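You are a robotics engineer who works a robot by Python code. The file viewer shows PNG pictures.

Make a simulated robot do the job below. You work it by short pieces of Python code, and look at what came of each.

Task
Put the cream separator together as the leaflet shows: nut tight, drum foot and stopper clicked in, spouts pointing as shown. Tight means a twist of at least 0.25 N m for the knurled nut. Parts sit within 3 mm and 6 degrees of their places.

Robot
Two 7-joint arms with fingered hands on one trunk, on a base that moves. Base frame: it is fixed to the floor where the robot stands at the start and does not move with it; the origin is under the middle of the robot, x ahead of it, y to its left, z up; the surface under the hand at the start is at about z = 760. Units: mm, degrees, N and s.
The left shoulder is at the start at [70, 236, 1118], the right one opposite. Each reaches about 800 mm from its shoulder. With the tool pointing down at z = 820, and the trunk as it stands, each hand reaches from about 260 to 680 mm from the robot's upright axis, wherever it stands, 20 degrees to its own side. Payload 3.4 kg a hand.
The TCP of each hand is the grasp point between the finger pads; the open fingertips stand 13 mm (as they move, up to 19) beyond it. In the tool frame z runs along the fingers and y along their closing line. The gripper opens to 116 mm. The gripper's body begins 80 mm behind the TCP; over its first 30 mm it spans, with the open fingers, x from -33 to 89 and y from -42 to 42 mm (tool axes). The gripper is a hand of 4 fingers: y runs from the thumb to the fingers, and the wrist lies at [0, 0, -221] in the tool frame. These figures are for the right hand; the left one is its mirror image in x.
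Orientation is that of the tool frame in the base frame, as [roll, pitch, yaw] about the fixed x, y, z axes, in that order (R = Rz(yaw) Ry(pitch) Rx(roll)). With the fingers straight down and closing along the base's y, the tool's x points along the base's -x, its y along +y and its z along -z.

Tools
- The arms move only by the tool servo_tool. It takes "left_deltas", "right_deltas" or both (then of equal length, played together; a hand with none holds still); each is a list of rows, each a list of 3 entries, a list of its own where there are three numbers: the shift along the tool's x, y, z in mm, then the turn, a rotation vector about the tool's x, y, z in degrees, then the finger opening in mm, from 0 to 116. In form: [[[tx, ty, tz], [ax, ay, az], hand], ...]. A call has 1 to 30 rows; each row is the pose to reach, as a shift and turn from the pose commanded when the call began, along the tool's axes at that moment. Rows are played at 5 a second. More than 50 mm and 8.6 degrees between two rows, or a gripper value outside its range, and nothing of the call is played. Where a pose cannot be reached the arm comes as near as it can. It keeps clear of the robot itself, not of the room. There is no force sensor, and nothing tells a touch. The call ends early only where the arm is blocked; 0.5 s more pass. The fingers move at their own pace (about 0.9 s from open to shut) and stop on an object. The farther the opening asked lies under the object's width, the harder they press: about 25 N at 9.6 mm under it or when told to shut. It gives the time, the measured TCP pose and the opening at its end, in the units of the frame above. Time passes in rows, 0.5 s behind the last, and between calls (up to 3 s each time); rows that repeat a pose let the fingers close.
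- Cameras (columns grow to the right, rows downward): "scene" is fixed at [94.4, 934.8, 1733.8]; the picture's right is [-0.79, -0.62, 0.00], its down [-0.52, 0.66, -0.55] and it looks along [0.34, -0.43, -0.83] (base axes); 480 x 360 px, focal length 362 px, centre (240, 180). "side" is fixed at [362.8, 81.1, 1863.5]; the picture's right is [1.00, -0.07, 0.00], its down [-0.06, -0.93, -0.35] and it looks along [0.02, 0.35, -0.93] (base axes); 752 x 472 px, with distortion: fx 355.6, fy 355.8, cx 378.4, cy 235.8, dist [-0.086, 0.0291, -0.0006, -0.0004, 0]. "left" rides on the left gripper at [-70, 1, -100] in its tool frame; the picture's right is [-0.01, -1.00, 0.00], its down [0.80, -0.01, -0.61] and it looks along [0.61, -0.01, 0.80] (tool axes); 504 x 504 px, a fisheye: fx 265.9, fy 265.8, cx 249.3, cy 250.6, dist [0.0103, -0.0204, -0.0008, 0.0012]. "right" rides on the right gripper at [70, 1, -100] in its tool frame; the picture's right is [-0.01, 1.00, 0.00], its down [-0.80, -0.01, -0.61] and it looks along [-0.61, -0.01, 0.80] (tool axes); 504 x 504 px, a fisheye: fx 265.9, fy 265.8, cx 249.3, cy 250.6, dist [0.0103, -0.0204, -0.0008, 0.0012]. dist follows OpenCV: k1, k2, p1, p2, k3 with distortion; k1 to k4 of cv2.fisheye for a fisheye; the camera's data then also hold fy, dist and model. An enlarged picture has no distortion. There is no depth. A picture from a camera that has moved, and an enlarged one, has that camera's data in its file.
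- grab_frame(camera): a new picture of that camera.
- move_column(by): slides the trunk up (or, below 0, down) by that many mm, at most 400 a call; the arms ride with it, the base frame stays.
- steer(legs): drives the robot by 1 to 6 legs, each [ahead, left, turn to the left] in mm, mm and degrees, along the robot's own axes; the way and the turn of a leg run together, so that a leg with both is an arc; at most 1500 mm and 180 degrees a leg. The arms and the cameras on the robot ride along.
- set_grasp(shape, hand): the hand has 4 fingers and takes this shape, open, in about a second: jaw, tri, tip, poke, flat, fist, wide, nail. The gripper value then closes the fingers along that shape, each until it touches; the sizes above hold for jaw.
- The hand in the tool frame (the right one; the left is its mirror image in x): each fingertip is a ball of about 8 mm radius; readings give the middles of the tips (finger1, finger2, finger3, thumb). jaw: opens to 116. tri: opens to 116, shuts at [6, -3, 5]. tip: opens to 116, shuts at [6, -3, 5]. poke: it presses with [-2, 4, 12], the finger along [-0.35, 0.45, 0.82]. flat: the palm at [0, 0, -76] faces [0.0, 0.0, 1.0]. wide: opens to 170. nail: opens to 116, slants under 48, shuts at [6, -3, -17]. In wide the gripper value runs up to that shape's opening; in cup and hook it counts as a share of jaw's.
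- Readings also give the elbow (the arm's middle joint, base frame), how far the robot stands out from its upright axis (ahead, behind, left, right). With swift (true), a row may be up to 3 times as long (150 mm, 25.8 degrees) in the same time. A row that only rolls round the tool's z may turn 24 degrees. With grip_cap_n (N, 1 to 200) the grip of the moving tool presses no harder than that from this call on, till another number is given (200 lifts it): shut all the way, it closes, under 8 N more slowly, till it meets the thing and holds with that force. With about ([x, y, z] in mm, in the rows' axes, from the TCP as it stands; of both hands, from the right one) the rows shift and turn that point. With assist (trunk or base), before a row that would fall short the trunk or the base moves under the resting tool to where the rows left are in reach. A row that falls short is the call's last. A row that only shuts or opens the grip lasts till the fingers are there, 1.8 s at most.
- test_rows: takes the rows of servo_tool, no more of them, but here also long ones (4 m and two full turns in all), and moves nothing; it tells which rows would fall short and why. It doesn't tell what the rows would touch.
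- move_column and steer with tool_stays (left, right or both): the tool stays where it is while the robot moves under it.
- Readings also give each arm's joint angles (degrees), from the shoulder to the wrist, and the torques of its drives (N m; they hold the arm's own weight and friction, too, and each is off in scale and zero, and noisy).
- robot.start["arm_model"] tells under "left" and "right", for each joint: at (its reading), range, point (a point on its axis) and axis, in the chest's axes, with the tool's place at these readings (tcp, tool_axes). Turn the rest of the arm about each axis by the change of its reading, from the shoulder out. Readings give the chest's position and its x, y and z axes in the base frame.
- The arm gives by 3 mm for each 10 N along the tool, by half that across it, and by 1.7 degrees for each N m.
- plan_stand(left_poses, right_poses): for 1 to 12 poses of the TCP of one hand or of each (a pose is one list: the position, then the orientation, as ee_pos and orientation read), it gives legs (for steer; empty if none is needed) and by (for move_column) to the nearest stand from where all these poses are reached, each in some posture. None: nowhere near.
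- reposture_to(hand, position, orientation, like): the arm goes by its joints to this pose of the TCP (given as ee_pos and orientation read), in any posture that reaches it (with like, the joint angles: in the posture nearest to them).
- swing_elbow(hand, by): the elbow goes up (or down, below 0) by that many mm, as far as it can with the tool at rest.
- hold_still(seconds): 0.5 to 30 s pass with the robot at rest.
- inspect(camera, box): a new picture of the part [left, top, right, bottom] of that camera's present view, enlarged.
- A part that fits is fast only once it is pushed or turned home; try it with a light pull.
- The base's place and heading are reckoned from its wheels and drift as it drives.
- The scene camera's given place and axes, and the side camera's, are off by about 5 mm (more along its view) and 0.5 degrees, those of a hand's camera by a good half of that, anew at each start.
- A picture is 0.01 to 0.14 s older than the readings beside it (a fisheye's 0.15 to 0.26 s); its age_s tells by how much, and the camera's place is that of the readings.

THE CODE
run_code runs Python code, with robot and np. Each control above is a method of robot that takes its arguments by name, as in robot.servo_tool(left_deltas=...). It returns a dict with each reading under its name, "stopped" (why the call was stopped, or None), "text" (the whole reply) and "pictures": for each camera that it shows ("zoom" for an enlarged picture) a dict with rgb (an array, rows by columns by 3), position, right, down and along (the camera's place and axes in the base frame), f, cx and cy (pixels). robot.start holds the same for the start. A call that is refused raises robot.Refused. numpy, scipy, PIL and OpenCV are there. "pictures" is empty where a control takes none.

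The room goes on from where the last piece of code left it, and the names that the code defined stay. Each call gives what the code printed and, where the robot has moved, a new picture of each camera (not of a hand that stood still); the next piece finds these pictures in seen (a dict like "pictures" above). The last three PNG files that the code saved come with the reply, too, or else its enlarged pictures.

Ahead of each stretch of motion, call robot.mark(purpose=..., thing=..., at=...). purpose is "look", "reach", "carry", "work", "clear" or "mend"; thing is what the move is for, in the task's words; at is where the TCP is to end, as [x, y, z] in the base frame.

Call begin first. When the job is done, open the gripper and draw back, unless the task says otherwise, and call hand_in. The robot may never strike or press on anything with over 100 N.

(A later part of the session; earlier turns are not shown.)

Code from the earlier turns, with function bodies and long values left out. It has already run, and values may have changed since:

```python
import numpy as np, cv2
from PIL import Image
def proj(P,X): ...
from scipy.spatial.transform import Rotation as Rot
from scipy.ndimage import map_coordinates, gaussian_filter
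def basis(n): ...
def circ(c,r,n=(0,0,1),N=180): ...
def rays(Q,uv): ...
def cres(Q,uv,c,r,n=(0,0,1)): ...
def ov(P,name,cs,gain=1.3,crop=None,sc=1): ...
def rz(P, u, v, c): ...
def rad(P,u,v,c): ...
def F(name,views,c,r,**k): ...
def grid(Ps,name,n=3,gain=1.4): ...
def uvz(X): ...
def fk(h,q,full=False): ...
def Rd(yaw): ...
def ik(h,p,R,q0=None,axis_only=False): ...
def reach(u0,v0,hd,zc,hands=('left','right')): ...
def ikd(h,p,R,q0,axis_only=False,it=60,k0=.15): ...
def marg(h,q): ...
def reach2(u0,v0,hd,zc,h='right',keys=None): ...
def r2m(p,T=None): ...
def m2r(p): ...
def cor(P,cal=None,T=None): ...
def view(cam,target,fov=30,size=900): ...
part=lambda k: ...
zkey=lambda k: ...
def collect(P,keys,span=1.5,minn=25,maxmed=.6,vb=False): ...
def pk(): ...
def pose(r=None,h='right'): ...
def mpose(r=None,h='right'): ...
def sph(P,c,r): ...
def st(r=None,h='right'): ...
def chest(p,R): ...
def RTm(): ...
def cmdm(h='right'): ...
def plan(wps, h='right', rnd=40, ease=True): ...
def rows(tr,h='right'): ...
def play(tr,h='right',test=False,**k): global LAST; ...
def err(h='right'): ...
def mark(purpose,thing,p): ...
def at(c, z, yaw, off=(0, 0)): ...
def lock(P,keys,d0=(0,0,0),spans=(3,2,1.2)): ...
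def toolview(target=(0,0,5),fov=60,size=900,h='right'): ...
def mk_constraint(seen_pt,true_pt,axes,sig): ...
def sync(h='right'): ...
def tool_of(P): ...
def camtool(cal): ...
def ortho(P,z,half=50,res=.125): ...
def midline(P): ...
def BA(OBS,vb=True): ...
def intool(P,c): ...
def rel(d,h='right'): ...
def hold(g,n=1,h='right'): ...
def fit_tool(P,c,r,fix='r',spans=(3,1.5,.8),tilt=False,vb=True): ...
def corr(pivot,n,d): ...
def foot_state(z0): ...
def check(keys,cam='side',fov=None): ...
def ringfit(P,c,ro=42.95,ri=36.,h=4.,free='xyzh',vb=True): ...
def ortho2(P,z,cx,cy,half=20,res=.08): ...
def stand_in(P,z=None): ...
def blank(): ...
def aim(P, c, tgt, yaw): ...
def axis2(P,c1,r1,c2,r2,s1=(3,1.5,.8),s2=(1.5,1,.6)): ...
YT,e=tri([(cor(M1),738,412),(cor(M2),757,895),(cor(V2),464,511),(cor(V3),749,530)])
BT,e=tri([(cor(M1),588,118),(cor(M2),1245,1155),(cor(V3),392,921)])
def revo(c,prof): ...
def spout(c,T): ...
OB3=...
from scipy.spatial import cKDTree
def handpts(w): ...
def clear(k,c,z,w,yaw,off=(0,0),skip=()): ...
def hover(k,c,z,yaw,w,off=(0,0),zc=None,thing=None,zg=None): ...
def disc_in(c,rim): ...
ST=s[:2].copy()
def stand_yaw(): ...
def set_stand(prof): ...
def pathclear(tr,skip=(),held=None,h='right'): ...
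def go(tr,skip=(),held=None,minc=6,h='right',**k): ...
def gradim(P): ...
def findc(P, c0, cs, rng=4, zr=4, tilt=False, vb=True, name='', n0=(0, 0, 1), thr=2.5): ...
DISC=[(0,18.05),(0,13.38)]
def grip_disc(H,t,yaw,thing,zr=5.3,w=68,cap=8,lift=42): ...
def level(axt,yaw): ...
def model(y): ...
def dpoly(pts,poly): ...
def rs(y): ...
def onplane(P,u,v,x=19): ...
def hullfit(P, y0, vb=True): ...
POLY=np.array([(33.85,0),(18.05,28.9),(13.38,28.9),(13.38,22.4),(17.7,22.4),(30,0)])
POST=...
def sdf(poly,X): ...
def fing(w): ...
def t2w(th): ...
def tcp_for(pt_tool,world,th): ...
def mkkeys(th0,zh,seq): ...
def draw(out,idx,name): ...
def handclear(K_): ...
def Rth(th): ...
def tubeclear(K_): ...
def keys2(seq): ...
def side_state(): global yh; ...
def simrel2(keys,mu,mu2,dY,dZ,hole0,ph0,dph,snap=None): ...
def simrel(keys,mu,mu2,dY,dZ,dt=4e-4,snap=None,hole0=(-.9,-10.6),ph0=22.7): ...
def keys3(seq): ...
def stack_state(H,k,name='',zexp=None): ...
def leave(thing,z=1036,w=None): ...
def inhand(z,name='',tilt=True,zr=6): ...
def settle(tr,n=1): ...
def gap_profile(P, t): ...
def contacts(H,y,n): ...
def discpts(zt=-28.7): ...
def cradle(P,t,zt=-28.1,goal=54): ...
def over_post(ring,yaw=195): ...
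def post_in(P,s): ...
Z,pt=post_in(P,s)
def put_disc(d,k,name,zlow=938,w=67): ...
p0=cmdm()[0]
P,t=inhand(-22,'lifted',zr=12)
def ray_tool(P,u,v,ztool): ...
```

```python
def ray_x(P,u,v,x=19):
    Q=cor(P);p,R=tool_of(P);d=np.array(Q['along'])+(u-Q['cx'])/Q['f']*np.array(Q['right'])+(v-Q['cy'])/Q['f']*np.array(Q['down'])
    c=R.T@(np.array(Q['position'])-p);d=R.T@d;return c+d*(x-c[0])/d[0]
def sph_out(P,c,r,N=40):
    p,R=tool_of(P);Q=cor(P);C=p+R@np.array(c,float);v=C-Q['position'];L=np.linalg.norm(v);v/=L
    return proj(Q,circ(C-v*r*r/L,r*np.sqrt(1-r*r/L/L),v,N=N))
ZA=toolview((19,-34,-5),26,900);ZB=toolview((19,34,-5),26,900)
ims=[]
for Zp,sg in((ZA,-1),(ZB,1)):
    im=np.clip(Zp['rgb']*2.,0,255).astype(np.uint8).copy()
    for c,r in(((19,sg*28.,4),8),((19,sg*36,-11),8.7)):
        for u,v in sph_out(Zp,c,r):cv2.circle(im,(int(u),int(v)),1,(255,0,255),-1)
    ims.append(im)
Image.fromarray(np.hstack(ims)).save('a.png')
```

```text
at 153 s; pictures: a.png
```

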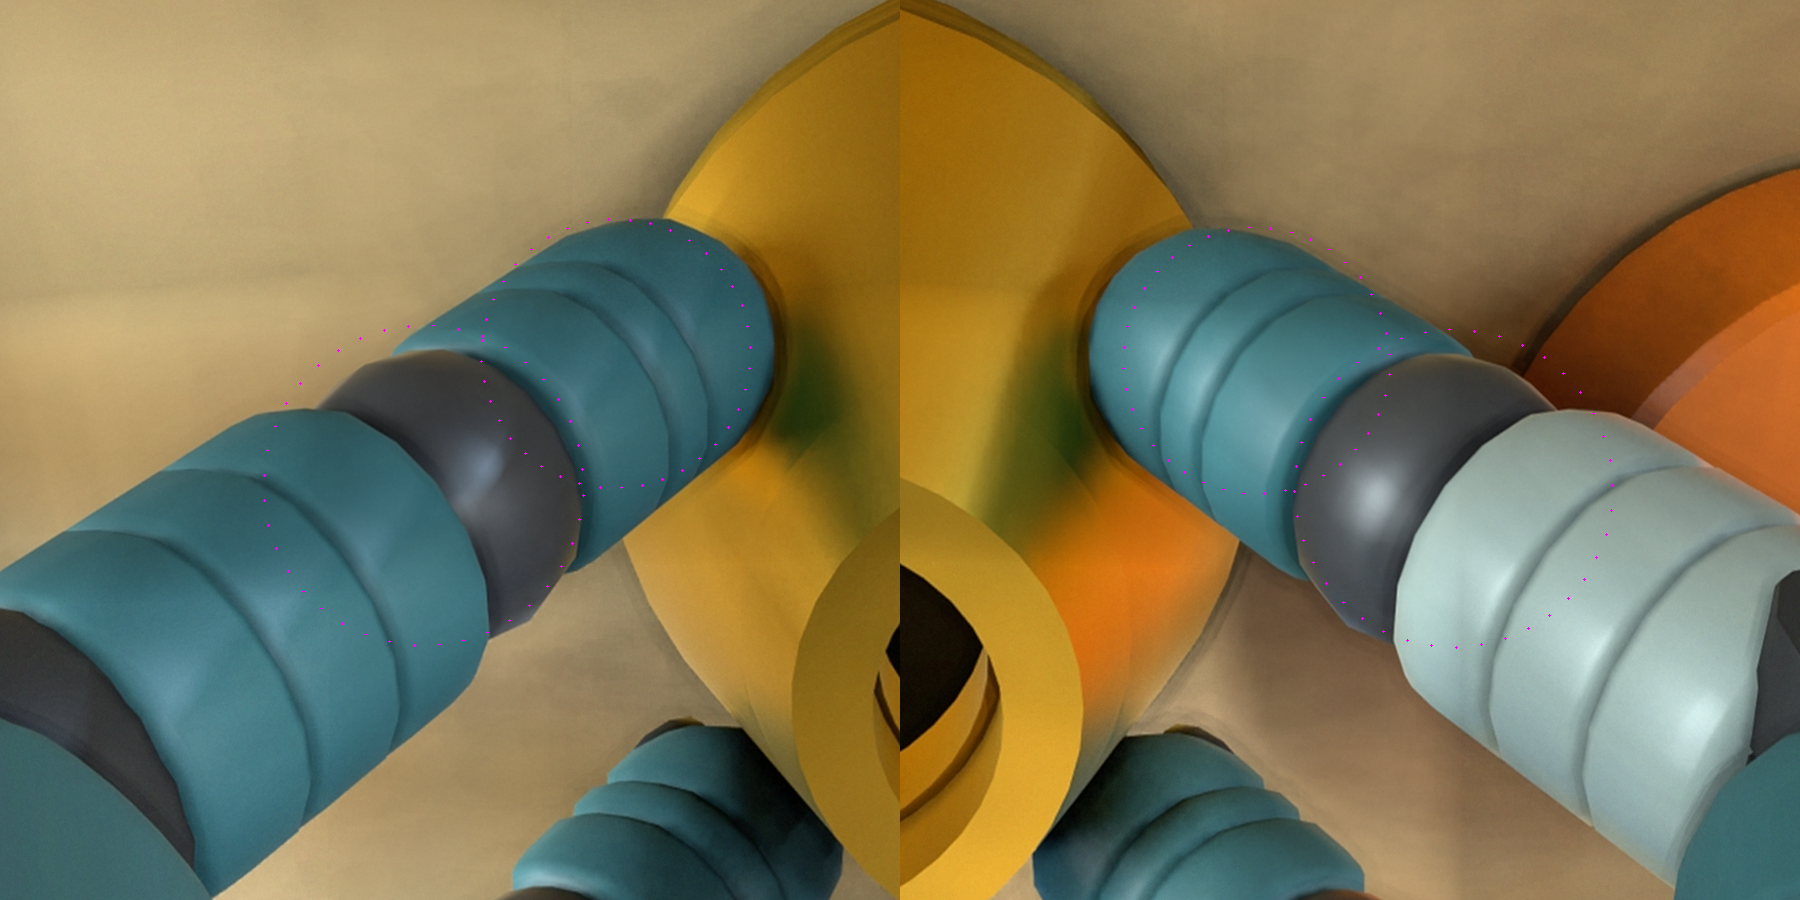

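```python
def fing1(h):
    # h: tip centre half distance (N,), returns (N,12,2) y,z in tool, radii
    T=np.stack([h,np.full_like(h,4.5)],-1);sl=np.radians(np.interp(h,[8,13,26.5,54],[40,38,30.5,2]));D=T+17.8*np.stack([np.sin(sl),-np.cos(sl)],-1)
    s2=np.radians(np.interp(h,[8,13,26.5,54],[33,31,25,0]));Kn=D+20*np.stack([np.sin(s2),-np.cos(s2)],-1)
    return np.stack([T+(D-T)*t for t in np.linspace(0,1,9)]+[D+(Kn-D)*t for t in(.15,.3,.5)],1),np.r_[np.full(9,8.),8.5,8.7,9]
def sdfN(poly,X):
    a=poly[:,None];b=np.roll(poly,-1,1)[:,None];e=b-a;d=X[:,:,None]-a;t=np.clip((d*e).sum(-1)/(e*e).sum(-1),0,1);v=d-t[...,None]*e;L=np.sqrt((v*v).sum(-1));j=L.argmin(-1)
    v=np.take_along_axis(v,j[...,None,None],2)[:,:,0];L=L.min(-1);y=X[...,1:2]
    cr=((a[...,1]>y)!=(b[...,1]>y))&(X[...,0:1]<a[...,0]+(y-a[...,1])*e[...,0]/np.where(e[...,1]==0,1e-9,e[...,1]));sg=np.where(cr.sum(-1)%2==1,-1.,1.)
    return sg*L,sg[...,None]*v/np.maximum(L,1e-9)[...,None]
def simhook(C,T=2.2,dt=3e-4,snaps=()):
    g=lambda k:np.array([c[k] for c in C],float);N=len(C);mu,mdd,d0,tau,dy,m,cl,F,two=[g(k) for k in('mu','mdd','d','tau','dy','m','cl','F','two')];tau=np.radians(tau)
    poly=np.array([[[33.85,0],[18.05,28.9],[13.38,28.9],[13.38,22.7],[14.2,21.9],[18.05+c,21.9],[30.03+c,0]] for c in cl])
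    V=np.concatenate([poly,poly*[-1,1]],1);zc=13.5;I=m*370
    c=np.zeros((2,N,2));c[1,:,1]=zc+7*two;c[0,:,1]=zc;c[0,:,0]=300*(1-two);ph=np.zeros((2,N));v=np.zeros((2,N,2));om=np.zeros((2,N))
    ey=np.c_[np.cos(tau),np.sin(tau)];ez=np.c_[np.sin(tau),-np.cos(tau)];h0=18.5-np.degrees(tau)*.15+(d0-9)*.3
    ball=np.c_[4.2+dy,28.9+7*two-d0];tcp0=ball+h0[:,None]*ey-4.5*ez;h=np.stack([h0,h0]);aim=h0.copy();Fp=None;S={};out=[]
    def rot(p,x):cs,sn=np.cos(p)[:,None],np.sin(p)[:,None];return np.stack([cs*x[...,0]-sn*x[...,1],sn*x[...,0]+cs*x[...,1]],-1)
    def vel(b,x):r=x-c[b][:,None];return v[b][:,None]+om[b][:,None,None]*np.stack([-r[...,1],r[...,0]],-1)
    def dist(b,X):
        x=rot(-ph[b],X-c[b][:,None])+[0,zc];L,n=sdfN(poly,np.stack([np.abs(x[...,0]),x[...,1]],-1));n[...,0]*=np.sign(x[...,0]);return L,rot(ph[b],n)
    def force(key,pen,n,vr,k,mu_):
        cd=k*.002;fn=np.where(pen>0,np.maximum(k*pen-cd*(vr*n).sum(-1),0),0);tn=np.stack([n[...,1],-n[...,0]],-1);vt=(vr*tn).sum(-1);lim=mu_[:,None]*fn
        S[key]=np.clip(S.get(key,0)-k*vt*dt,-lim,lim);return fn[...,None]*n+np.clip(S[key]-cd*.3*vt,-lim,lim)[...,None]*tn
    for it in range(int(T/dt)):
        t=it*dt;ins=max(0,1-t/.4)*8;tcp=tcp0+np.c_[-ins*.5+0*tau,ins+0*tau+max(0,t-1.1)*40];Fb=np.zeros((2,N,2));Mb=np.zeros((2,N))
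        def add(b,x,f):r=x-c[b][:,None];Fb[b]+=f.sum(1);Mb[b]+=(r[...,0]*f[...,1]-r[...,1]*f[...,0]).sum(1)
        Fs=[];fh=np.zeros((2,N))
        for j,sg in enumerate((-1,1)):
            L_,r=fing1(h[j]);Fs.append(tcp[:,None]+sg*L_[...,0:1]*ey[:,None]+L_[...,1:2]*ez[:,None])
        X=np.concatenate([Fs[0],Fs[1][:,:1]],1);r=np.r_[r,8];vf=0*X if Fp is None else (X-Fp)/dt;Fp=X;kk=np.r_[3.,np.full(11,1.8),3.]
        for b in(0,1):
            L,n=dist(b,X);x=X-n*L[...,None];f=force(('f',b),r-L,-n,vel(b,x)-vf,kk,mu);add(b,x,f);q=(f*ey[:,None]).sum(-1);fh[0]+=q[:,:12].sum(1);fh[1]-=q[:,12]
            x=c[b][:,None]+rot(ph[b],V-[0,zc]);n=np.zeros_like(x[:,[0,7]]);n[...,1]=1;xx=x[:,[0,7]];add(b,xx,force(('g',b),-xx[...,1],n,vel(b,xx),8.,mdd))
            L,n=dist(1-b,x);f=force(('d',b),-L,n,vel(b,x)-vel(1-b,x),6.,mdd);add(b,x,f);add(1-b,x,-f)
        v+=dt*(Fb/m[None,:,None]*1000+[0,-9810]);om+=dt*Mb/I*1000;c+=v*dt;ph+=om*dt
        if t>.45:aim-=dt*np.clip((F-(h.mean(0)-aim)*1.)*20,-30,25);aim=np.maximum(aim,3)
        h+=dt*((aim-h)*1.+fh)/.04
        if it in snaps:out.append((np.concatenate(Fs,1).copy(),[c[b][:,None]+rot(ph[b],V-[0,zc]) for b in(0,1)]))
    bl=rot(-ph[1],Fs[0][:,:1]-c[1][:,None])[:,0]+[0,zc]
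    return dict(up=c[1,:,1]-zc-7*two,low=c[0,:,1]-zc,tilt=np.degrees(ph[1]),bx=bl[:,0],bd=28.9-bl[:,1],w=h.sum(0)-16,out=out)
import time,itertools
C=[dict(mu=mu,mdd=.4,d=d,tau=tau,dy=0,m=.04,cl=cl,F=3,two=1) for cl in(.4,1.8) for tau in(-6,0,6) for mu in(.12,.25,.45) for d in(7,8.5,10,11.5)]
t0=time.time();r=simhook(C);print(time.time()-t0)
def table(C,r,keys,n=4):
    for i in range(0,len(C),n):print({k:C[i][k] for k in keys},' | '.join('%s up%3.0f lo%3.0f t%4.0f b(%.1f,%.1f) w%.1f'%(C[j]['d'],r['up'][j],r['low'][j],r['tilt'][j],r['bx'][j],r['bd'][j],r['w'][j]) if r['up'][j]>15 else '%s  -- t%3.0f'%(C[j]['d'],r['tilt'][j]) for j in range(i,i+n)))
table(C,r,('cl','tau','mu'))
```

```text
26.455310106277466
{'cl': 0.4, 'tau': -6, 'mu': 0.12} 7  -- t -0 | 8.5  -- t -0 | 10  -- t -0 | 11.5  -- t -0
{'cl': 0.4, 'tau': -6, 'mu': 0.25} 7  -- t -0 | 8.5  -- t -0 | 10  -- t -0 | 11.5  -- t -0
{'cl': 0.4, 'tau': -6, 'mu': 0.45} 7 up 47 lo -0 t -13 b(6.9,8.9) w6.7 | 8.5 up 46 lo 46 t -10 b(6.8,10.1) w8.0 | 10 up 45 lo 45 t  -7 b(7.2,11.2) w8.7 | 11.5 up 45 lo 45 t  -7 b(7.1,12.4) w9.5
{'cl': 0.4, 'tau': 0, 'mu': 0.12} 7  -- t -0 | 8.5  -- t -0 | 10  -- t -0 | 11.5  -- t -0
{'cl': 0.4, 'tau': 0, 'mu': 0.25} 7  -- t -0 | 8.5  -- t -0 | 10  -- t -0 | 11.5  -- t -0
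{'cl': 0.4, 'tau': 0, 'mu': 0.45} 7 up 46 lo -0 t  -8 b(6.6,7.8) w6.3 | 8.5 up 45 lo -0 t  -7 b(7.0,9.0) w6.8 | 10 up 45 lo 45 t  -4 b(6.8,10.3) w8.1 | 11.5 up 44 lo 44 t  -2 b(7.1,11.4) w8.7
{'cl': 0.4, 'tau': 6, 'mu': 0.12} 7  -- t -0 | 8.5  -- t -0 | 10  -- t -0 | 11.5  -- t -0
{'cl': 0.4, 'tau': 6, 'mu': 0.25} 7  -- t -0 | 8.5  -- t -0 | 10 up 44 lo -0 t  -1 b(7.2,9.1) w6.6 | 11.5 up 44 lo -0 t   0 b(7.9,10.6) w6.7
{'cl': 0.4, 'tau': 6, 'mu': 0.45} 7 up 44 lo -0 t  -1 b(6.4,6.3) w5.9 | 8.5 up 44 lo -0 t  -2 b(6.6,7.9) w6.4 | 10 up 44 lo 43 t   1 b(6.6,9.1) w7.4 | 11.5 up 43 lo 43 t   2 b(6.9,10.4) w7.9
{'cl': 1.8, 'tau': -6, 'mu': 0.12} 7  -- t -0 | 8.5  -- t -0 | 10 up 46 lo -0 t -12 b(8.2,10.9) w6.5 | 11.5 up 44 lo -0 t -12 b(8.2,10.8) w6.5
{'cl': 1.8, 'tau': -6, 'mu': 0.25} 7 up 47 lo -0 t -13 b(7.1,8.9) w6.5 | 8.5 up 47 lo -0 t -12 b(7.7,10.3) w6.8 | 10 up 47 lo -0 t -12 b(8.7,11.7) w6.5 | 11.5 up 45 lo -0 t -12 b(8.8,11.8) w6.5
{'cl': 1.8, 'tau': -6, 'mu': 0.45} 7 up 47 lo -0 t -12 b(7.0,9.0) w6.8 | 8.5 up 47 lo -0 t -12 b(7.6,10.4) w7.0 | 10 up 46 lo 46 t -10 b(8.1,11.7) w7.6 | 11.5 up 46 lo 45 t  -7 b(8.5,12.8) w8.2
{'cl': 1.8, 'tau': 0, 'mu': 0.12} 7  -- t -0 | 8.5  -- t -0 | 10 up 45 lo -0 t  -6 b(7.9,10.4) w6.6 | 11.5 up 44 lo -0 t  -6 b(8.2,10.9) w6.5
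{'cl': 1.8, 'tau': 0, 'mu': 0.25} 7  -- t -0 | 8.5 up 45 lo -0 t  -7 b(7.1,9.0) w6.5 | 10 up 45 lo -0 t  -6 b(7.8,10.5) w6.8 | 11.5 up 45 lo -0 t  -6 b(8.8,11.8) w6.5
{'cl': 1.8, 'tau': 0, 'mu': 0.45} 7 up 46 lo -0 t  -8 b(6.6,7.8) w6.3 | 8.5 up 45 lo -0 t  -6 b(7.1,9.1) w6.8 | 10 up 45 lo -0 t  -6 b(7.7,10.5) w7.0 | 11.5 up 45 lo 44 t  -4 b(8.2,11.9) w7.6
{'cl': 1.8, 'tau': 6, 'mu': 0.12} 7  -- t -0 | 8.5  -- t -0 | 10  -- t -0 | 11.5 up 45 lo -0 t  -0 b(8.8,11.5) w6.3
{'cl': 1.8, 'tau': 6, 'mu': 0.25} 7  -- t -0 | 8.5 up 44 lo -0 t  -2 b(6.6,7.7) w6.1 | 10 up 44 lo -0 t  -1 b(7.2,9.3) w6.6 | 11.5 up 44 lo -0 t   0 b(8.4,11.3) w6.7
{'cl': 1.8, 'tau': 6, 'mu': 0.45} 7 up 44 lo -0 t  -1 b(6.4,6.3) w5.9 | 8.5 up 44 lo -0 t  -2 b(6.6,7.9) w6.4 | 10 up 44 lo -0 t  -0 b(7.1,9.2) w6.8 | 11.5 up 44 lo -0 t   0 b(7.8,10.6) w7.0
at 153 s; pictures: none, as the robot has not moved
```

```python
BC=cmdm()[0][:2]+(Rd(203)@[.3,-.3,0])[:2];print(BC)
def hookpose(c,ztop,yaw,sg,yi,d,h=16.,tau=0.):
    # sg=+1: pinched wall on tool +y (thumb inside); commanded TCP for inner ball at (yi,d)
    R=Rd(yaw);Rt=R@Rot.from_euler('x',sg*tau*-1,degrees=True).as_matrix()
    ball=np.r_[c[:2],ztop]+R@[0,sg*yi,d]
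    return ball-Rt@[19.2,-sg*h,5.3],Rt
for yaw in(150,165,180,203,225,240,255):
    for sg in(1,-1):
        p,R=hookpose(BC,804.3+2.5,yaw,sg,4.2,10.3)
        X=p+np.array([a for a,r in handpts(17)])@R.T;rr=np.array([r for a,r in handpts(17)])
        print(yaw,sg,{n:round(float((cKDTree(OB3[n]).query(X)[0]-rr).min()),1) for n in('blue','yel','float','hood')})
```

```text
[583.14303309 199.07151702]
150 1 {'blue': -7.5, 'yel': 47.6, 'float': 32.0, 'hood': 89.3}
150 -1 {'blue': 0.1, 'yel': 45.9, 'float': 47.0, 'hood': 49.6}
165 1 {'blue': -5.3, 'yel': 47.6, 'float': 23.4, 'hood': 89.5}
165 -1 {'blue': -1.4, 'yel': 46.8, 'float': 45.4, 'hood': 50.1}
180 1 {'blue': 5.3, 'yel': 46.6, 'float': 16.7, 'hood': 91.5}
180 -1 {'blue': 1.5, 'yel': 47.8, 'float': 43.9, 'hood': 57.2}
203 1 {'blue': -0.5, 'yel': 37.7, 'float': 12.6, 'hood': 97.5}
203 -1 {'blue': 1.7, 'yel': 46.6, 'float': 43.0, 'hood': 77.2}
225 1 {'blue': -0.0, 'yel': 23.3, 'float': 7.4, 'hood': 92.1}
225 -1 {'blue': -7.2, 'yel': 43.9, 'float': 38.0, 'hood': 73.2}
240 1 {'blue': 3.3, 'yel': 15.0, 'float': 2.5, 'hood': 81.6}
240 -1 {'blue': -7.2, 'yel': 42.2, 'float': 30.5, 'hood': 75.5}
255 1 {'blue': 10.0, 'yel': 10.6, 'float': 2.4, 'hood': 74.9}
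255 -1 {'blue': -8.1, 'yel': 41.3, 'float': 23.7, 'hood': 82.7}
at 153 s; pictures: none, as the robot has not moved
```

```python
handpts0=handpts
def handpts(w):
    if w>92: return handpts0(w)
    h=w/2+8;T=np.array([h,5.]);sl=np.radians(np.interp(h,[8,13,26.5,54],[40,38,30.5,2]));D=T+17.8*np.array([np.sin(sl),-np.cos(sl)])
    Kn=np.array([np.interp(w,[0,12,40,92],[39,42,49.5,52]),np.interp(w,[0,12,40,92],[-37.5,-38.6,-41,-47])]);B=np.array([33,-78.]);S=[]
    for x in(19,-19):
        for s in(1,-1):
            for a,b,r0,r1,n in((T,D,8,8.6,4),(D,Kn,8.8,10.5,7),(Kn,B,12,12.5,6)):
                for t in np.linspace(0,1,n):q=a+t*(b-a);S.append((np.array([x,s*q[0],q[1]]),r0+t*(r1-r0)))
    return S+[s for s in handpts0(w) if s[0][2]<-90]
for yaw in(170,180,190,203,215,225,240,255):
    for sg in(1,-1):
        p,R=hookpose(BC,804.3,yaw,sg,4.2,10.3)
        X=p+np.array([a for a,r in handpts(17)])@R.T;rr=np.array([r for a,r in handpts(17)])
        print(yaw,sg,{n:round(float((cKDTree(OB3[n]).query(X)[0]-rr).min()),1) for n in('blue','yel','float')})
```

```text
170 1 {'blue': 0.4, 'yel': 47.3, 'float': 20.2}
170 -1 {'blue': 1.3, 'yel': 47.2, 'float': 45.5}
180 1 {'blue': 5.7, 'yel': 46.7, 'float': 15.7}
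180 -1 {'blue': 3.2, 'yel': 47.8, 'float': 44.7}
190 1 {'blue': 4.9, 'yel': 46.1, 'float': 12.6}
190 -1 {'blue': 5.8, 'yel': 47.9, 'float': 44.2}
203 1 {'blue': 1.7, 'yel': 38.1, 'float': 11.4}
203 -1 {'blue': 2.3, 'yel': 46.8, 'float': 44.0}
215 1 {'blue': 0.9, 'yel': 30.1, 'float': 12.9}
215 -1 {'blue': -7.9, 'yel': 45.7, 'float': 44.2}
225 1 {'blue': 2.3, 'yel': 23.5, 'float': 6.4}
225 -1 {'blue': -6.9, 'yel': 44.7, 'float': 38.5}
240 1 {'blue': 6.4, 'yel': 14.6, 'float': 0.7}
240 -1 {'blue': -7.0, 'yel': 43.5, 'float': 30.2}
255 1 {'blue': 12.5, 'yel': 10.0, 'float': 0.6}
255 -1 {'blue': -7.7, 'yel': 42.8, 'float': 23.3}
at 153 s; pictures: none, as the robot has not moved
```

```python
print(YT,BT)
for ang in(190,205,220):
    c2_=BC+20*np.array([np.cos(np.radians(ang)),np.sin(np.radians(ang))])
    for yaw in(190,203):
        for sg in(1,-1):
            o=[]
            for zt in(804.3,797.3):
                p,R=hookpose(c2_,zt,yaw,sg,4.2,11)
                X=p+np.array([a for a,r in handpts(17)])@R.T;rr=np.array([r for a,r in handpts(17)])
                o.append({n:round(float((cKDTree(OB3[n]).query(X)[0]-rr).min())) for n in('blue','yel','float')})
            print(ang,yaw,sg,o)
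print(pathclear(plan([(cmdm()[0]+20*np.r_[np.cos(np.radians(205)),np.sin(np.radians(205)),0],None,None,10)]),('brass',),discpts(-11)))
```

```text
[526.12590222 216.17608454 782.33954254] [739.42645456  79.11147583 786.27042421]
190 190 1 [{'blue': 25, 'yel': 27, 'float': 10}, {'blue': 24, 'yel': 26, 'float': 5}]
190 190 -1 [{'blue': 26, 'yel': 30, 'float': 42}, {'blue': 26, 'yel': 28, 'float': 39}]
190 203 1 [{'blue': 21, 'yel': 18, 'float': 10}, {'blue': 19, 'yel': 18, 'float': 6}]
190 203 -1 [{'blue': 21, 'yel': 29, 'float': 42}, {'blue': 21, 'yel': 26, 'float': 38}]
205 190 1 [{'blue': 25, 'yel': 26, 'float': 14}, {'blue': 25, 'yel': 27, 'float': 9}]
205 190 -1 [{'blue': 24, 'yel': 33, 'float': 47}, {'blue': 24, 'yel': 30, 'float': 43}]
205 203 1 [{'blue': 21, 'yel': 18, 'float': 14}, {'blue': 19, 'yel': 18, 'float': 10}]
205 203 -1 [{'blue': 22, 'yel': 32, 'float': 46}, {'blue': 22, 'yel': 29, 'float': 42}]
220 190 1 [{'blue': 23, 'yel': 28, 'float': 17}, {'blue': 23, 'yel': 27, 'float': 13}]
220 190 -1 [{'blue': 22, 'yel': 37, 'float': 51}, {'blue': 21, 'yel': 34, 'float': 47}]
220 203 1 [{'blue': 20, 'yel': 19, 'float': 18}, {'blue': 18, 'yel': 19, 'float': 14}]
220 203 -1 [{'blue': 22, 'yel': 36, 'float': 50}, {'blue': 22, 'yel': 33, 'float': 47}]
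{'blue': (20.3, 0), 'yel': (0.2, 1), 'float': (17.2, 1)}
at 153 s; pictures: none, as the robot has not moved
```

```python
u=np.array([np.cos(np.radians(222)),np.sin(np.radians(222)),0]);p0=cmdm()[0];c2_=BC+13*u[:2]
pp,Rp=hookpose(c2_,804.3+2.7,198,-1,1.0,-12.5)
mark('mend','brass disc',pp)
tr=plan([(p0+13*u,None,None,7)],ease=False)
q=p0+13*u
tr+=[(q+[0,0,4],tr[-1][1],47),(q+[0,0,16],tr[-1][1],47),(q+[0,0,28],tr[-1][1],44)]
for f,w in((.3,34),(.7,22),(1,17)):
    R_=Rd(203-5*f);tr.append((np.r_[q[:2]+(pp[:2]-q[:2])*f,827 if f<1 else pp[2]],R_,w))
go(settle(tr,2),skip=('brass',),minc=3)
P=toolview((19,10,12),55,1000);p,R=tool_of(P);t=findc(P,np.r_[c2_,804.3],DISC,rng=6,zr=5,tilt=True,name='brass top')
ov(P,'a.png',findc.cs)
```

```text
clearance {'blue': (17.2, 9), 'yel': (8.0, 2), 'float': (19.4, 0)}
t 155.9 stop None map [597.6 180.8 823. ] rpy [-179.9   -0.3 -161.8] w 16.9 [[19.1, 13.2, 4.1], [-19.5, 14.7, 4.3], [-19.3, -15.7, 4.3], [18.8, -16.3, 5.6]] q [59.5, 97.8, -95.9, 83.1, 99.8, -55.1, -77.1] chest [-59.4, 368.4, 1213.0]
   meas-cmd [ 0.57  0.68 -1.85] [-0.14  0.26  0.23] rows 10
brass top map [575.5 192.1 805.3] in tool [16.62 18.01 17.26] tilt [-0.3  0.1] inl 155 / 240 score 3.18
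at 156 s; pictures: scene, right, side, a.png
```

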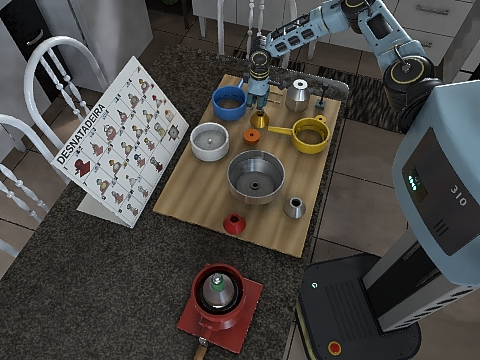

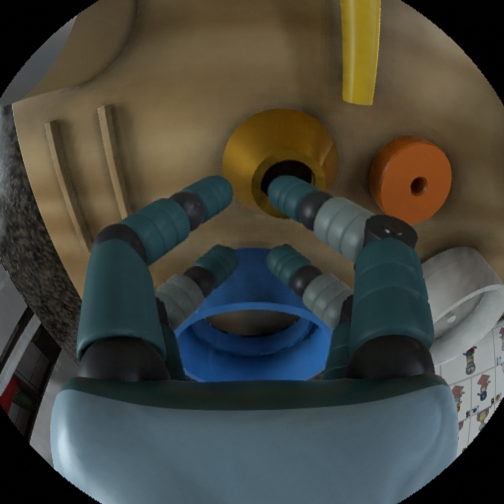

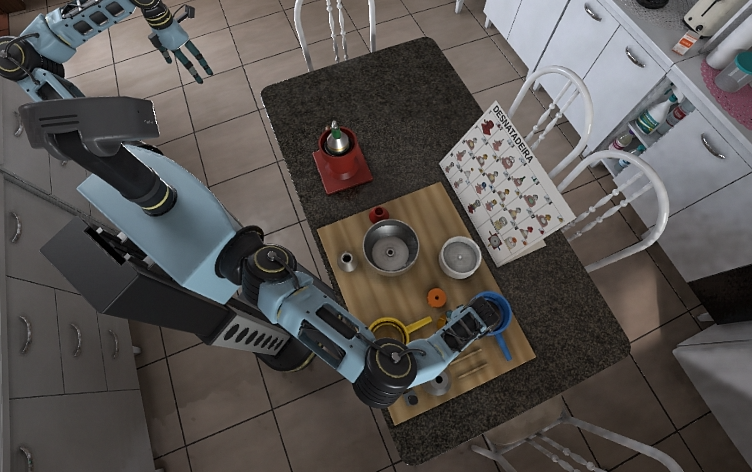

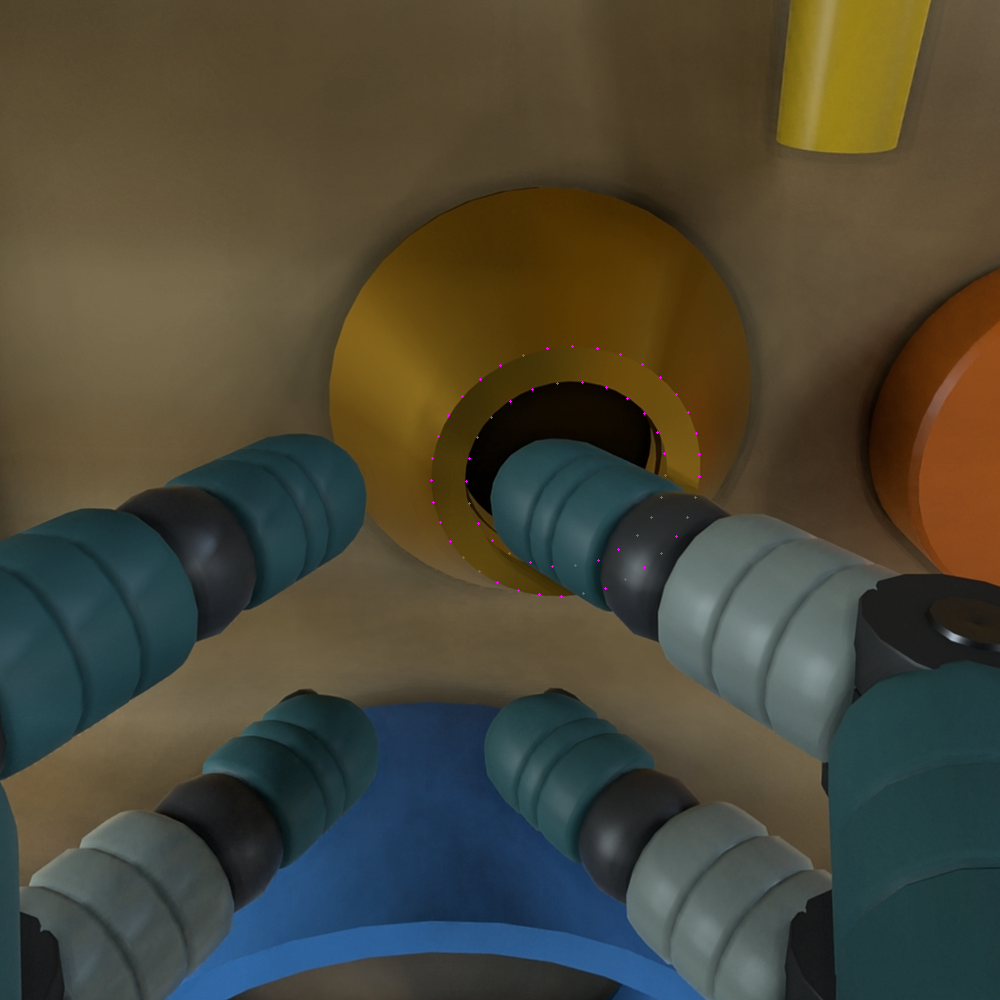

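```python
def tipfit(sg,y0,show=None):
    Zp=toolview((19,y0,0),16,700);M=gradim(Zp);best=(-1,)
    p,R=tool_of(Zp);Q=cor(Zp)
    def sc(x,y,z,r):
        uv=sph_out(Zp,(x,y,z),r,N=120);c=uv.mean(0);a=np.degrees(np.arctan2(-(uv[:,1]-c[1]),-sg*(uv[:,0]-c[0])));m=(a>-35)&(a<100)
        return map_coordinates(M,[uv[m,1],uv[m,0]],order=1).mean()
    for r in(7.,7.3,7.6,8.):
        for x in np.arange(17.5,21.1,.2):
            for y in np.arange(y0-3,y0+3,.2):
                s_=sc(x,y,5.3,r)
                if s_>best[0]:best=(s_,x,y,r)
    im=np.clip(Zp['rgb']*2.,0,255).astype(np.uint8).copy()
    for u,v in sph_out(Zp,(best[1],best[2],5.3),best[3]):cv2.circle(im,(int(u),int(v)),1,(255,0,255),-1)
    print('tip',sg,np.round(best,2));return np.array(best[1:3]),im
a,ia_=tipfit(1,14.5);b,ib_=tipfit(-1,-15.5)
Image.fromarray(np.hstack([ib_,ia_])).save('a.png')
```

```text
tip 1 [ 3.85 18.7  14.5   7.6 ]
tip -1 [  3.81  18.7  -15.3    7.6 ]
at 156 s; pictures: a.png
```

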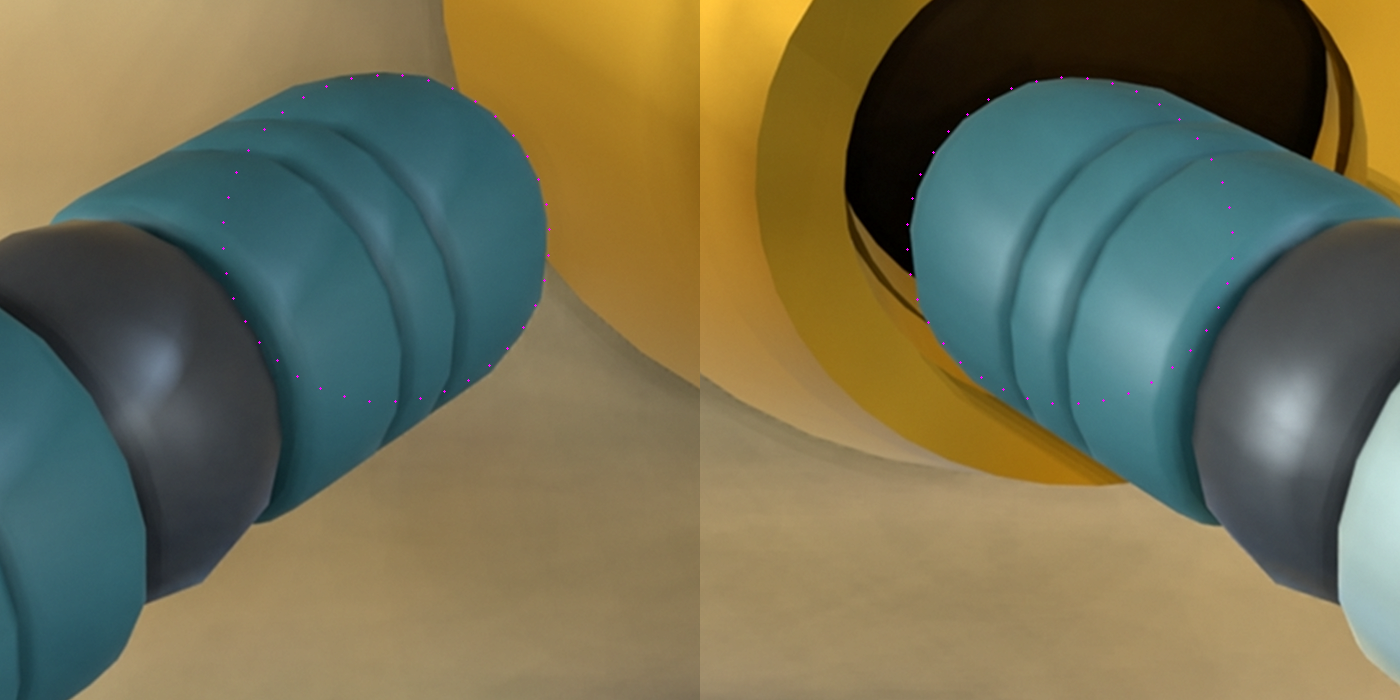

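```python
g1=rel([-2.1,-.3,4]);g2=rel([-2.1,-.7,22.0])
mark('reach','brass disc',g2)
play(settle(plan([(g1,None,None,4.6),(g2,None,None,6.1)],rnd=1,ease=False),2))
def hookview(c_tool=(18.7,18.8,-5),name='disc',n0=(0,0,1),zr=4,rng=4):
    P=toolview((19,10,2),55,1000);p,R=tool_of(P);t=findc(P,p+R@np.array(c_tool,float),DISC,rng=rng,zr=zr,tilt=True,name=name,n0=n0)
    n=R.T@np.r_[t[3:],1];print('   lean in tool: about x (top toward +y) %.1f, top toward +x %.1f'%(np.degrees(np.arctan2(n[1],-n[2])),np.degrees(np.arctan2(n[0],-n[2]))));return P,t
P,t=hookview();ov(P,'a.png',findc.cs)
```

```text
t 157.2 stop None map [599.8 179.9 801.6] rpy [-179.9   -0.3 -161.8] w 16.9 [[19.1, 16.4, 3.4], [-20.0, 16.5, 4.6], [-18.6, -16.2, 4.3], [19.0, -16.5, 5.0]] q [57.9, 94.6, -97.7, 79.5, 101.7, -51.9, -78.4] chest [-59.3, 368.5, 1213.0]
   meas-cmd [ 0.55 -0.25 -1.24] [-0.14  0.26  0.23] rows 6
disc map [575.2 193.3 803.8] in tool [19.09 18.75 -2.15] tilt [-0.3 -0. ] inl 167 / 240 score 3.01
   lean in tool: about x (top toward +y) 0.1, top toward +x 0.6
at 157 s; pictures: scene, right, side, a.png
```

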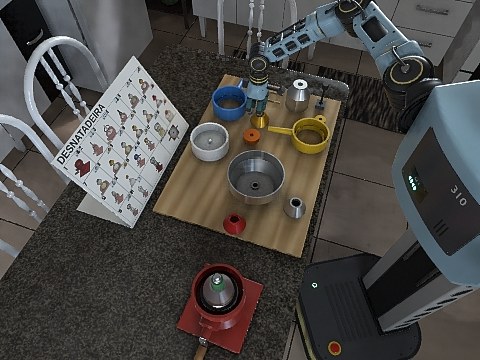

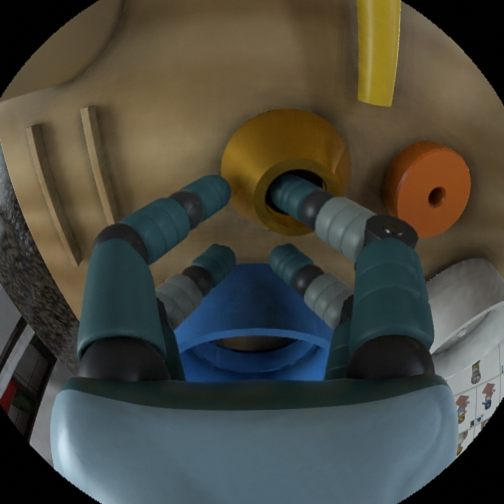

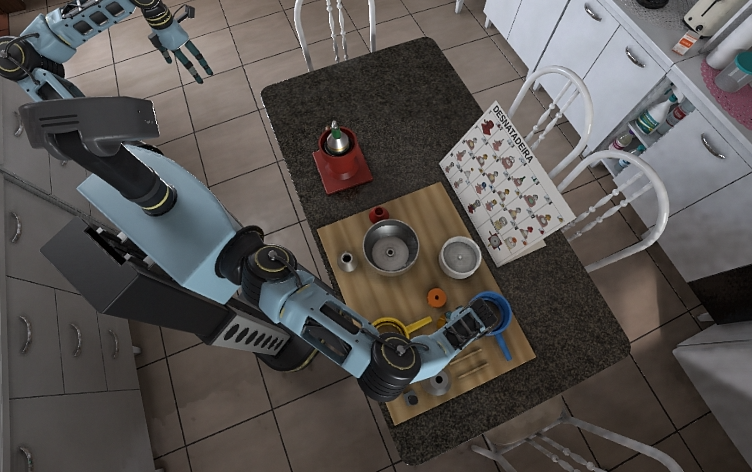

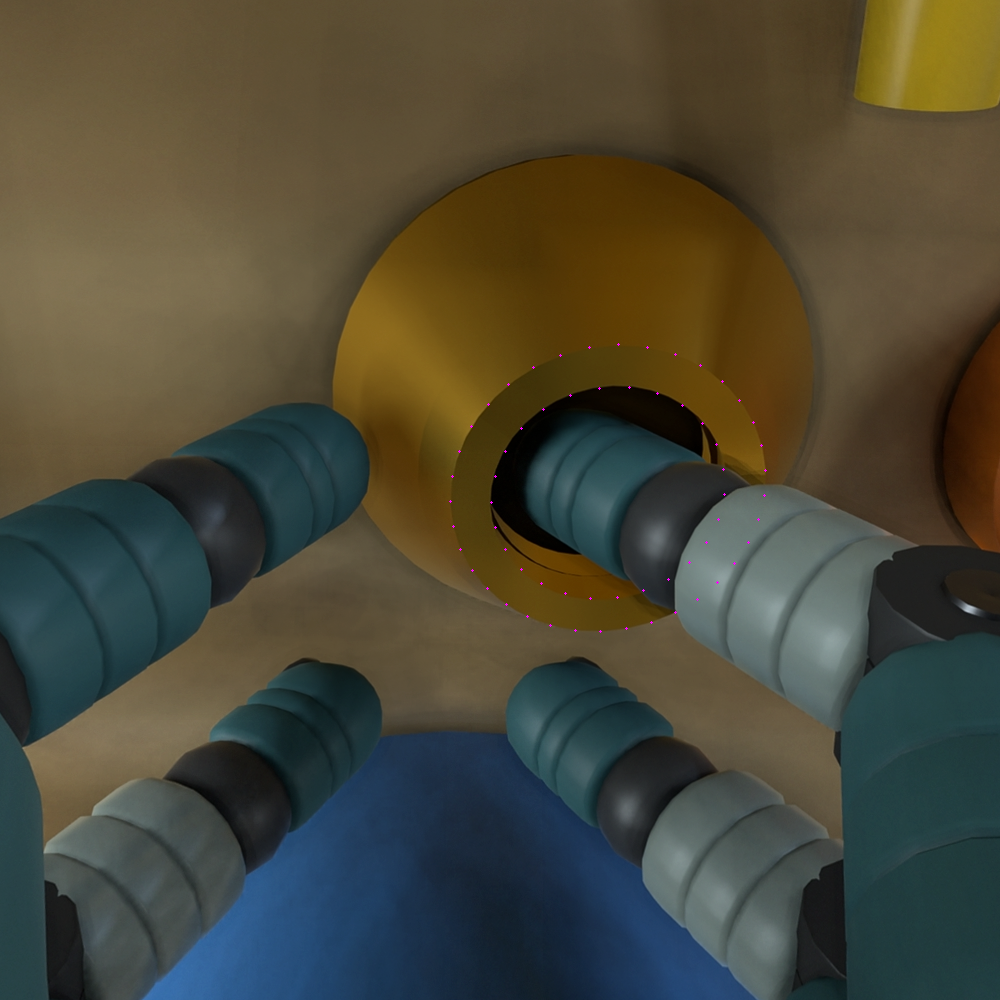

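```python
play(settle(plan([(rel([.2,-2.1,3.0]),None,None,4)],ease=False),2))
P,t=hookview();c=intool(P,t);print('depth',5.3-c[2])
assert 9.3<5.3-c[2]<11.6
play(hold(2,3),grip_cap_n=5)
P,t=hookview(c);ov(P,'a.png',findc.cs)
```

```text
t 157.9 stop None map [599.4 179.8 799.1] rpy [-179.9   -0.3 -161.8] w 16.9 [[19.1, 16.4, 3.4], [-20.0, 16.5, 4.6], [-18.6, -16.2, 4.3], [19.0, -16.5, 5.0]] q [57.6, 94.3, -98.0, 79.1, 102.1, -51.4, -78.8] chest [-59.4, 368.4, 1213.0]
   meas-cmd [-0.31  1.71 -0.74] [-0.14  0.26  0.23] rows 3
disc map [574.7 192.9 803.8] in tool [18.93 20.04 -6.51] tilt [-0.2  0.1] inl 171 / 240 score 2.96
   lean in tool: about x (top toward +y) 0.0, top toward +x 0.6
depth 11.811542003560152
Traceback (most recent call last):
  File "code121", line 3, in <module>
    assert 9.3<5.3-c[2]<11.6
           ^^^^^^^^^^^^^^^^^
AssertionError
at 158 s; pictures: scene, side, 1362_zoom.png, 1363_zoom.png, 1364_zoom.png
```

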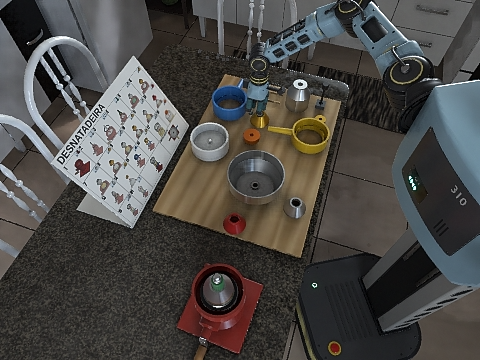

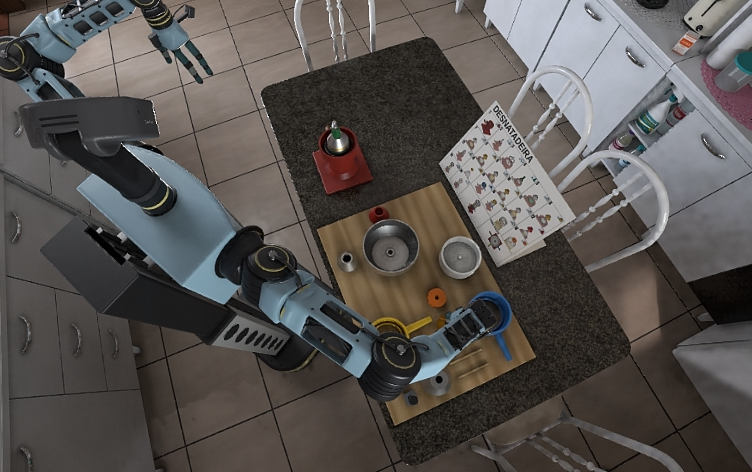

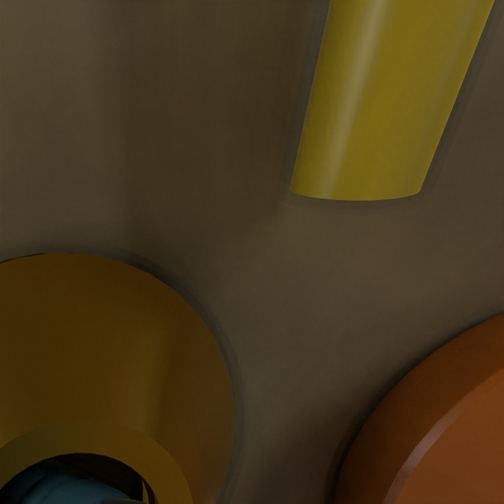

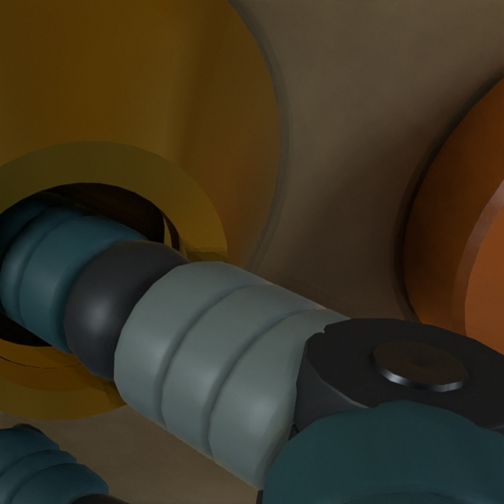

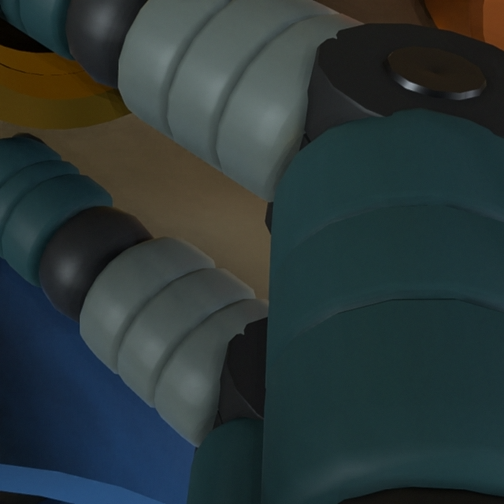

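```python
play(hold(2,3),grip_cap_n=5)
P,t=hookview(c);a=ov(P,None,findc.cs);c=intool(P,t)
Image.fromarray(a).save('a.png')
```

```text
t 159.9 stop None map [599.4 179.9 799.2] rpy [-179.9   -0.3 -161.8] w 4.1 [[18.5, 11.2, 5.3], [-18.5, 7.3, 4.9], [-18.5, -5.1, 4.8], [19.1, -10.9, 3.7]] q [57.6, 94.3, -98.0, 79.1, 102.0, -51.4, -78.7] chest [-59.4, 368.5, 1213.0]
   meas-cmd [-0.3   1.81 -0.64] [-0.14  0.26  0.23] rows 3
disc map [575.2 193.9 804.5] in tool [18.17 20.66 -7.23] tilt [-0.3  0.2] inl 171 / 240 score 3.06
   lean in tool: about x (top toward +y) 0.1, top toward +x 0.6
at 160 s; pictures: scene, right, side, a.png
```

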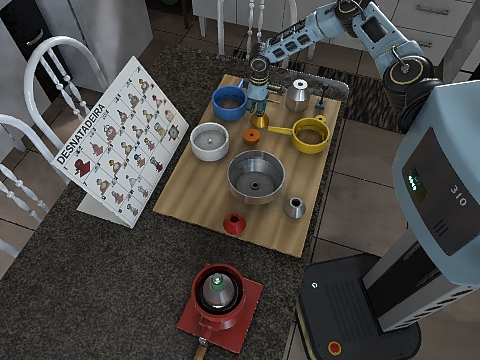

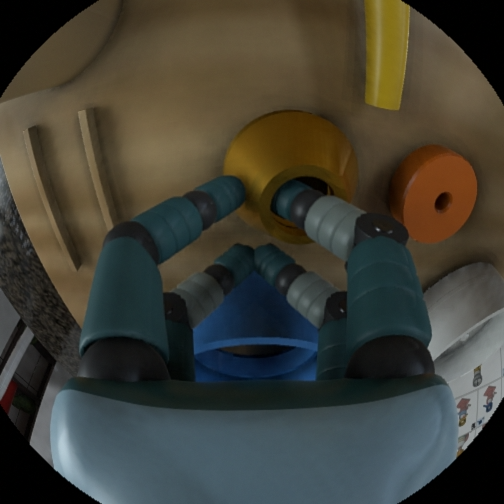

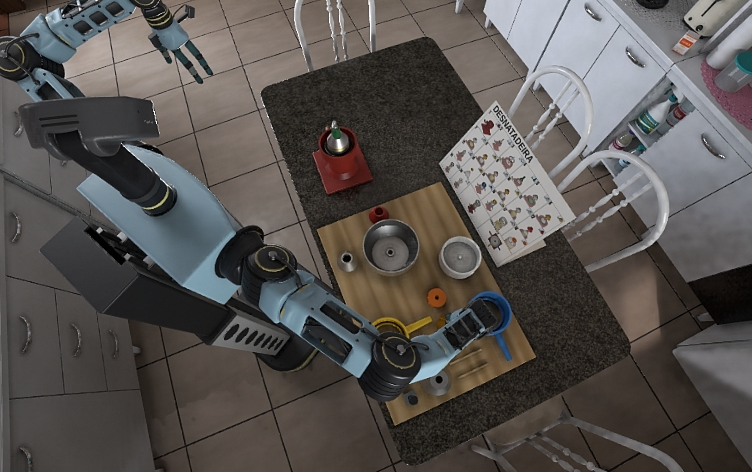

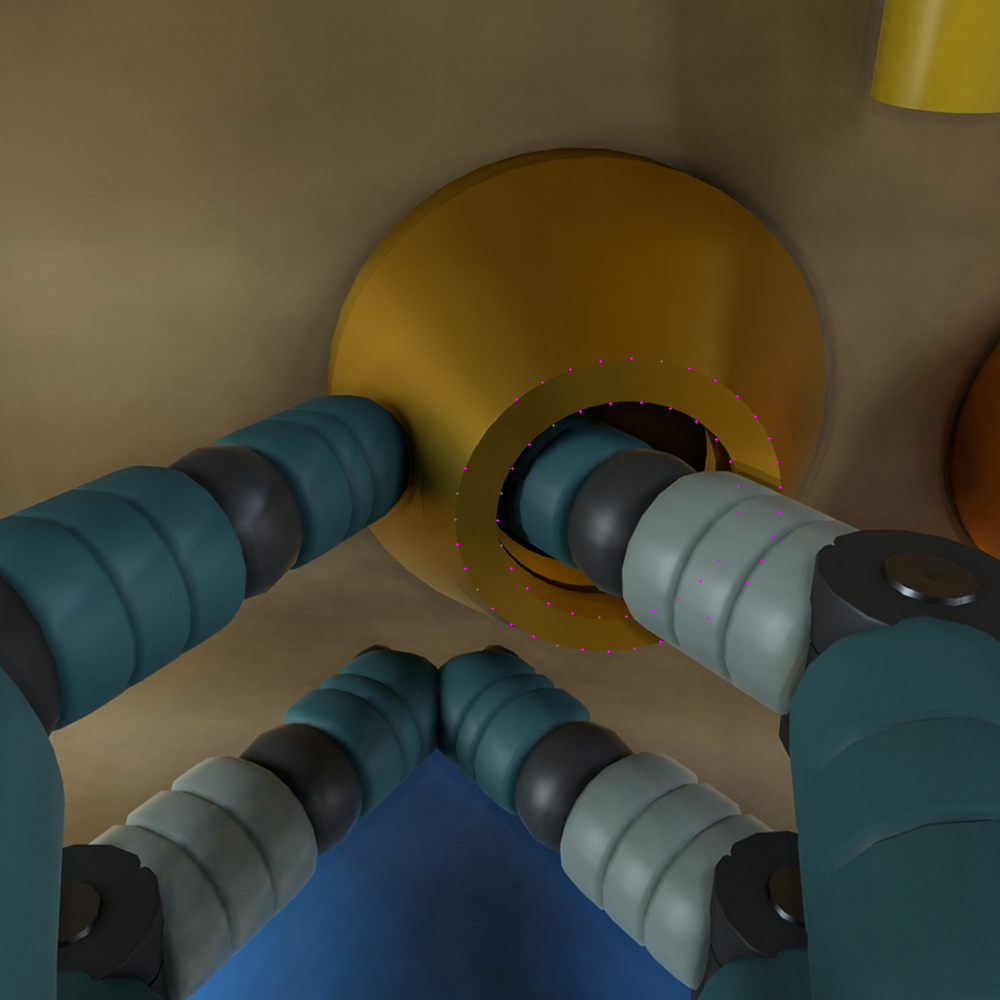

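```python
p0=cmdm()[0]
mark('carry','brass disc',np.r_[ST[:2],1022])
play(settle(plan([(p0+[0,0,30],None,None,8)]),1))
P,t=hookview(c,zr=6);c=intool(P,t)
ov(P,'a.png',findc.cs)
```

```text
t 161.3 stop None map [600.3 178.2 830.1] rpy [-179.8   -0.3 -161.8] w 3.6 [[18.5, 11.2, 5.3], [-18.5, 7.3, 4.9], [-18.5, -5.1, 4.8], [19.1, -10.9, 3.7]] q [59.0, 98.1, -94.6, 82.9, 100.0, -55.9, -77.7] chest [-59.4, 368.4, 1213.0]
   meas-cmd [0.67 0.13 0.26] [-0.24  0.23  0.23] rows 6
disc map [577.8 192.5 834.7] in tool [17.92 20.09 -7.12] tilt [ 1.4 -0.6] inl 154 / 240 score 2.98
   lean in tool: about x (top toward +y) -1.2, top toward +x -0.8
at 161 s; pictures: scene, right, side, a.png
```

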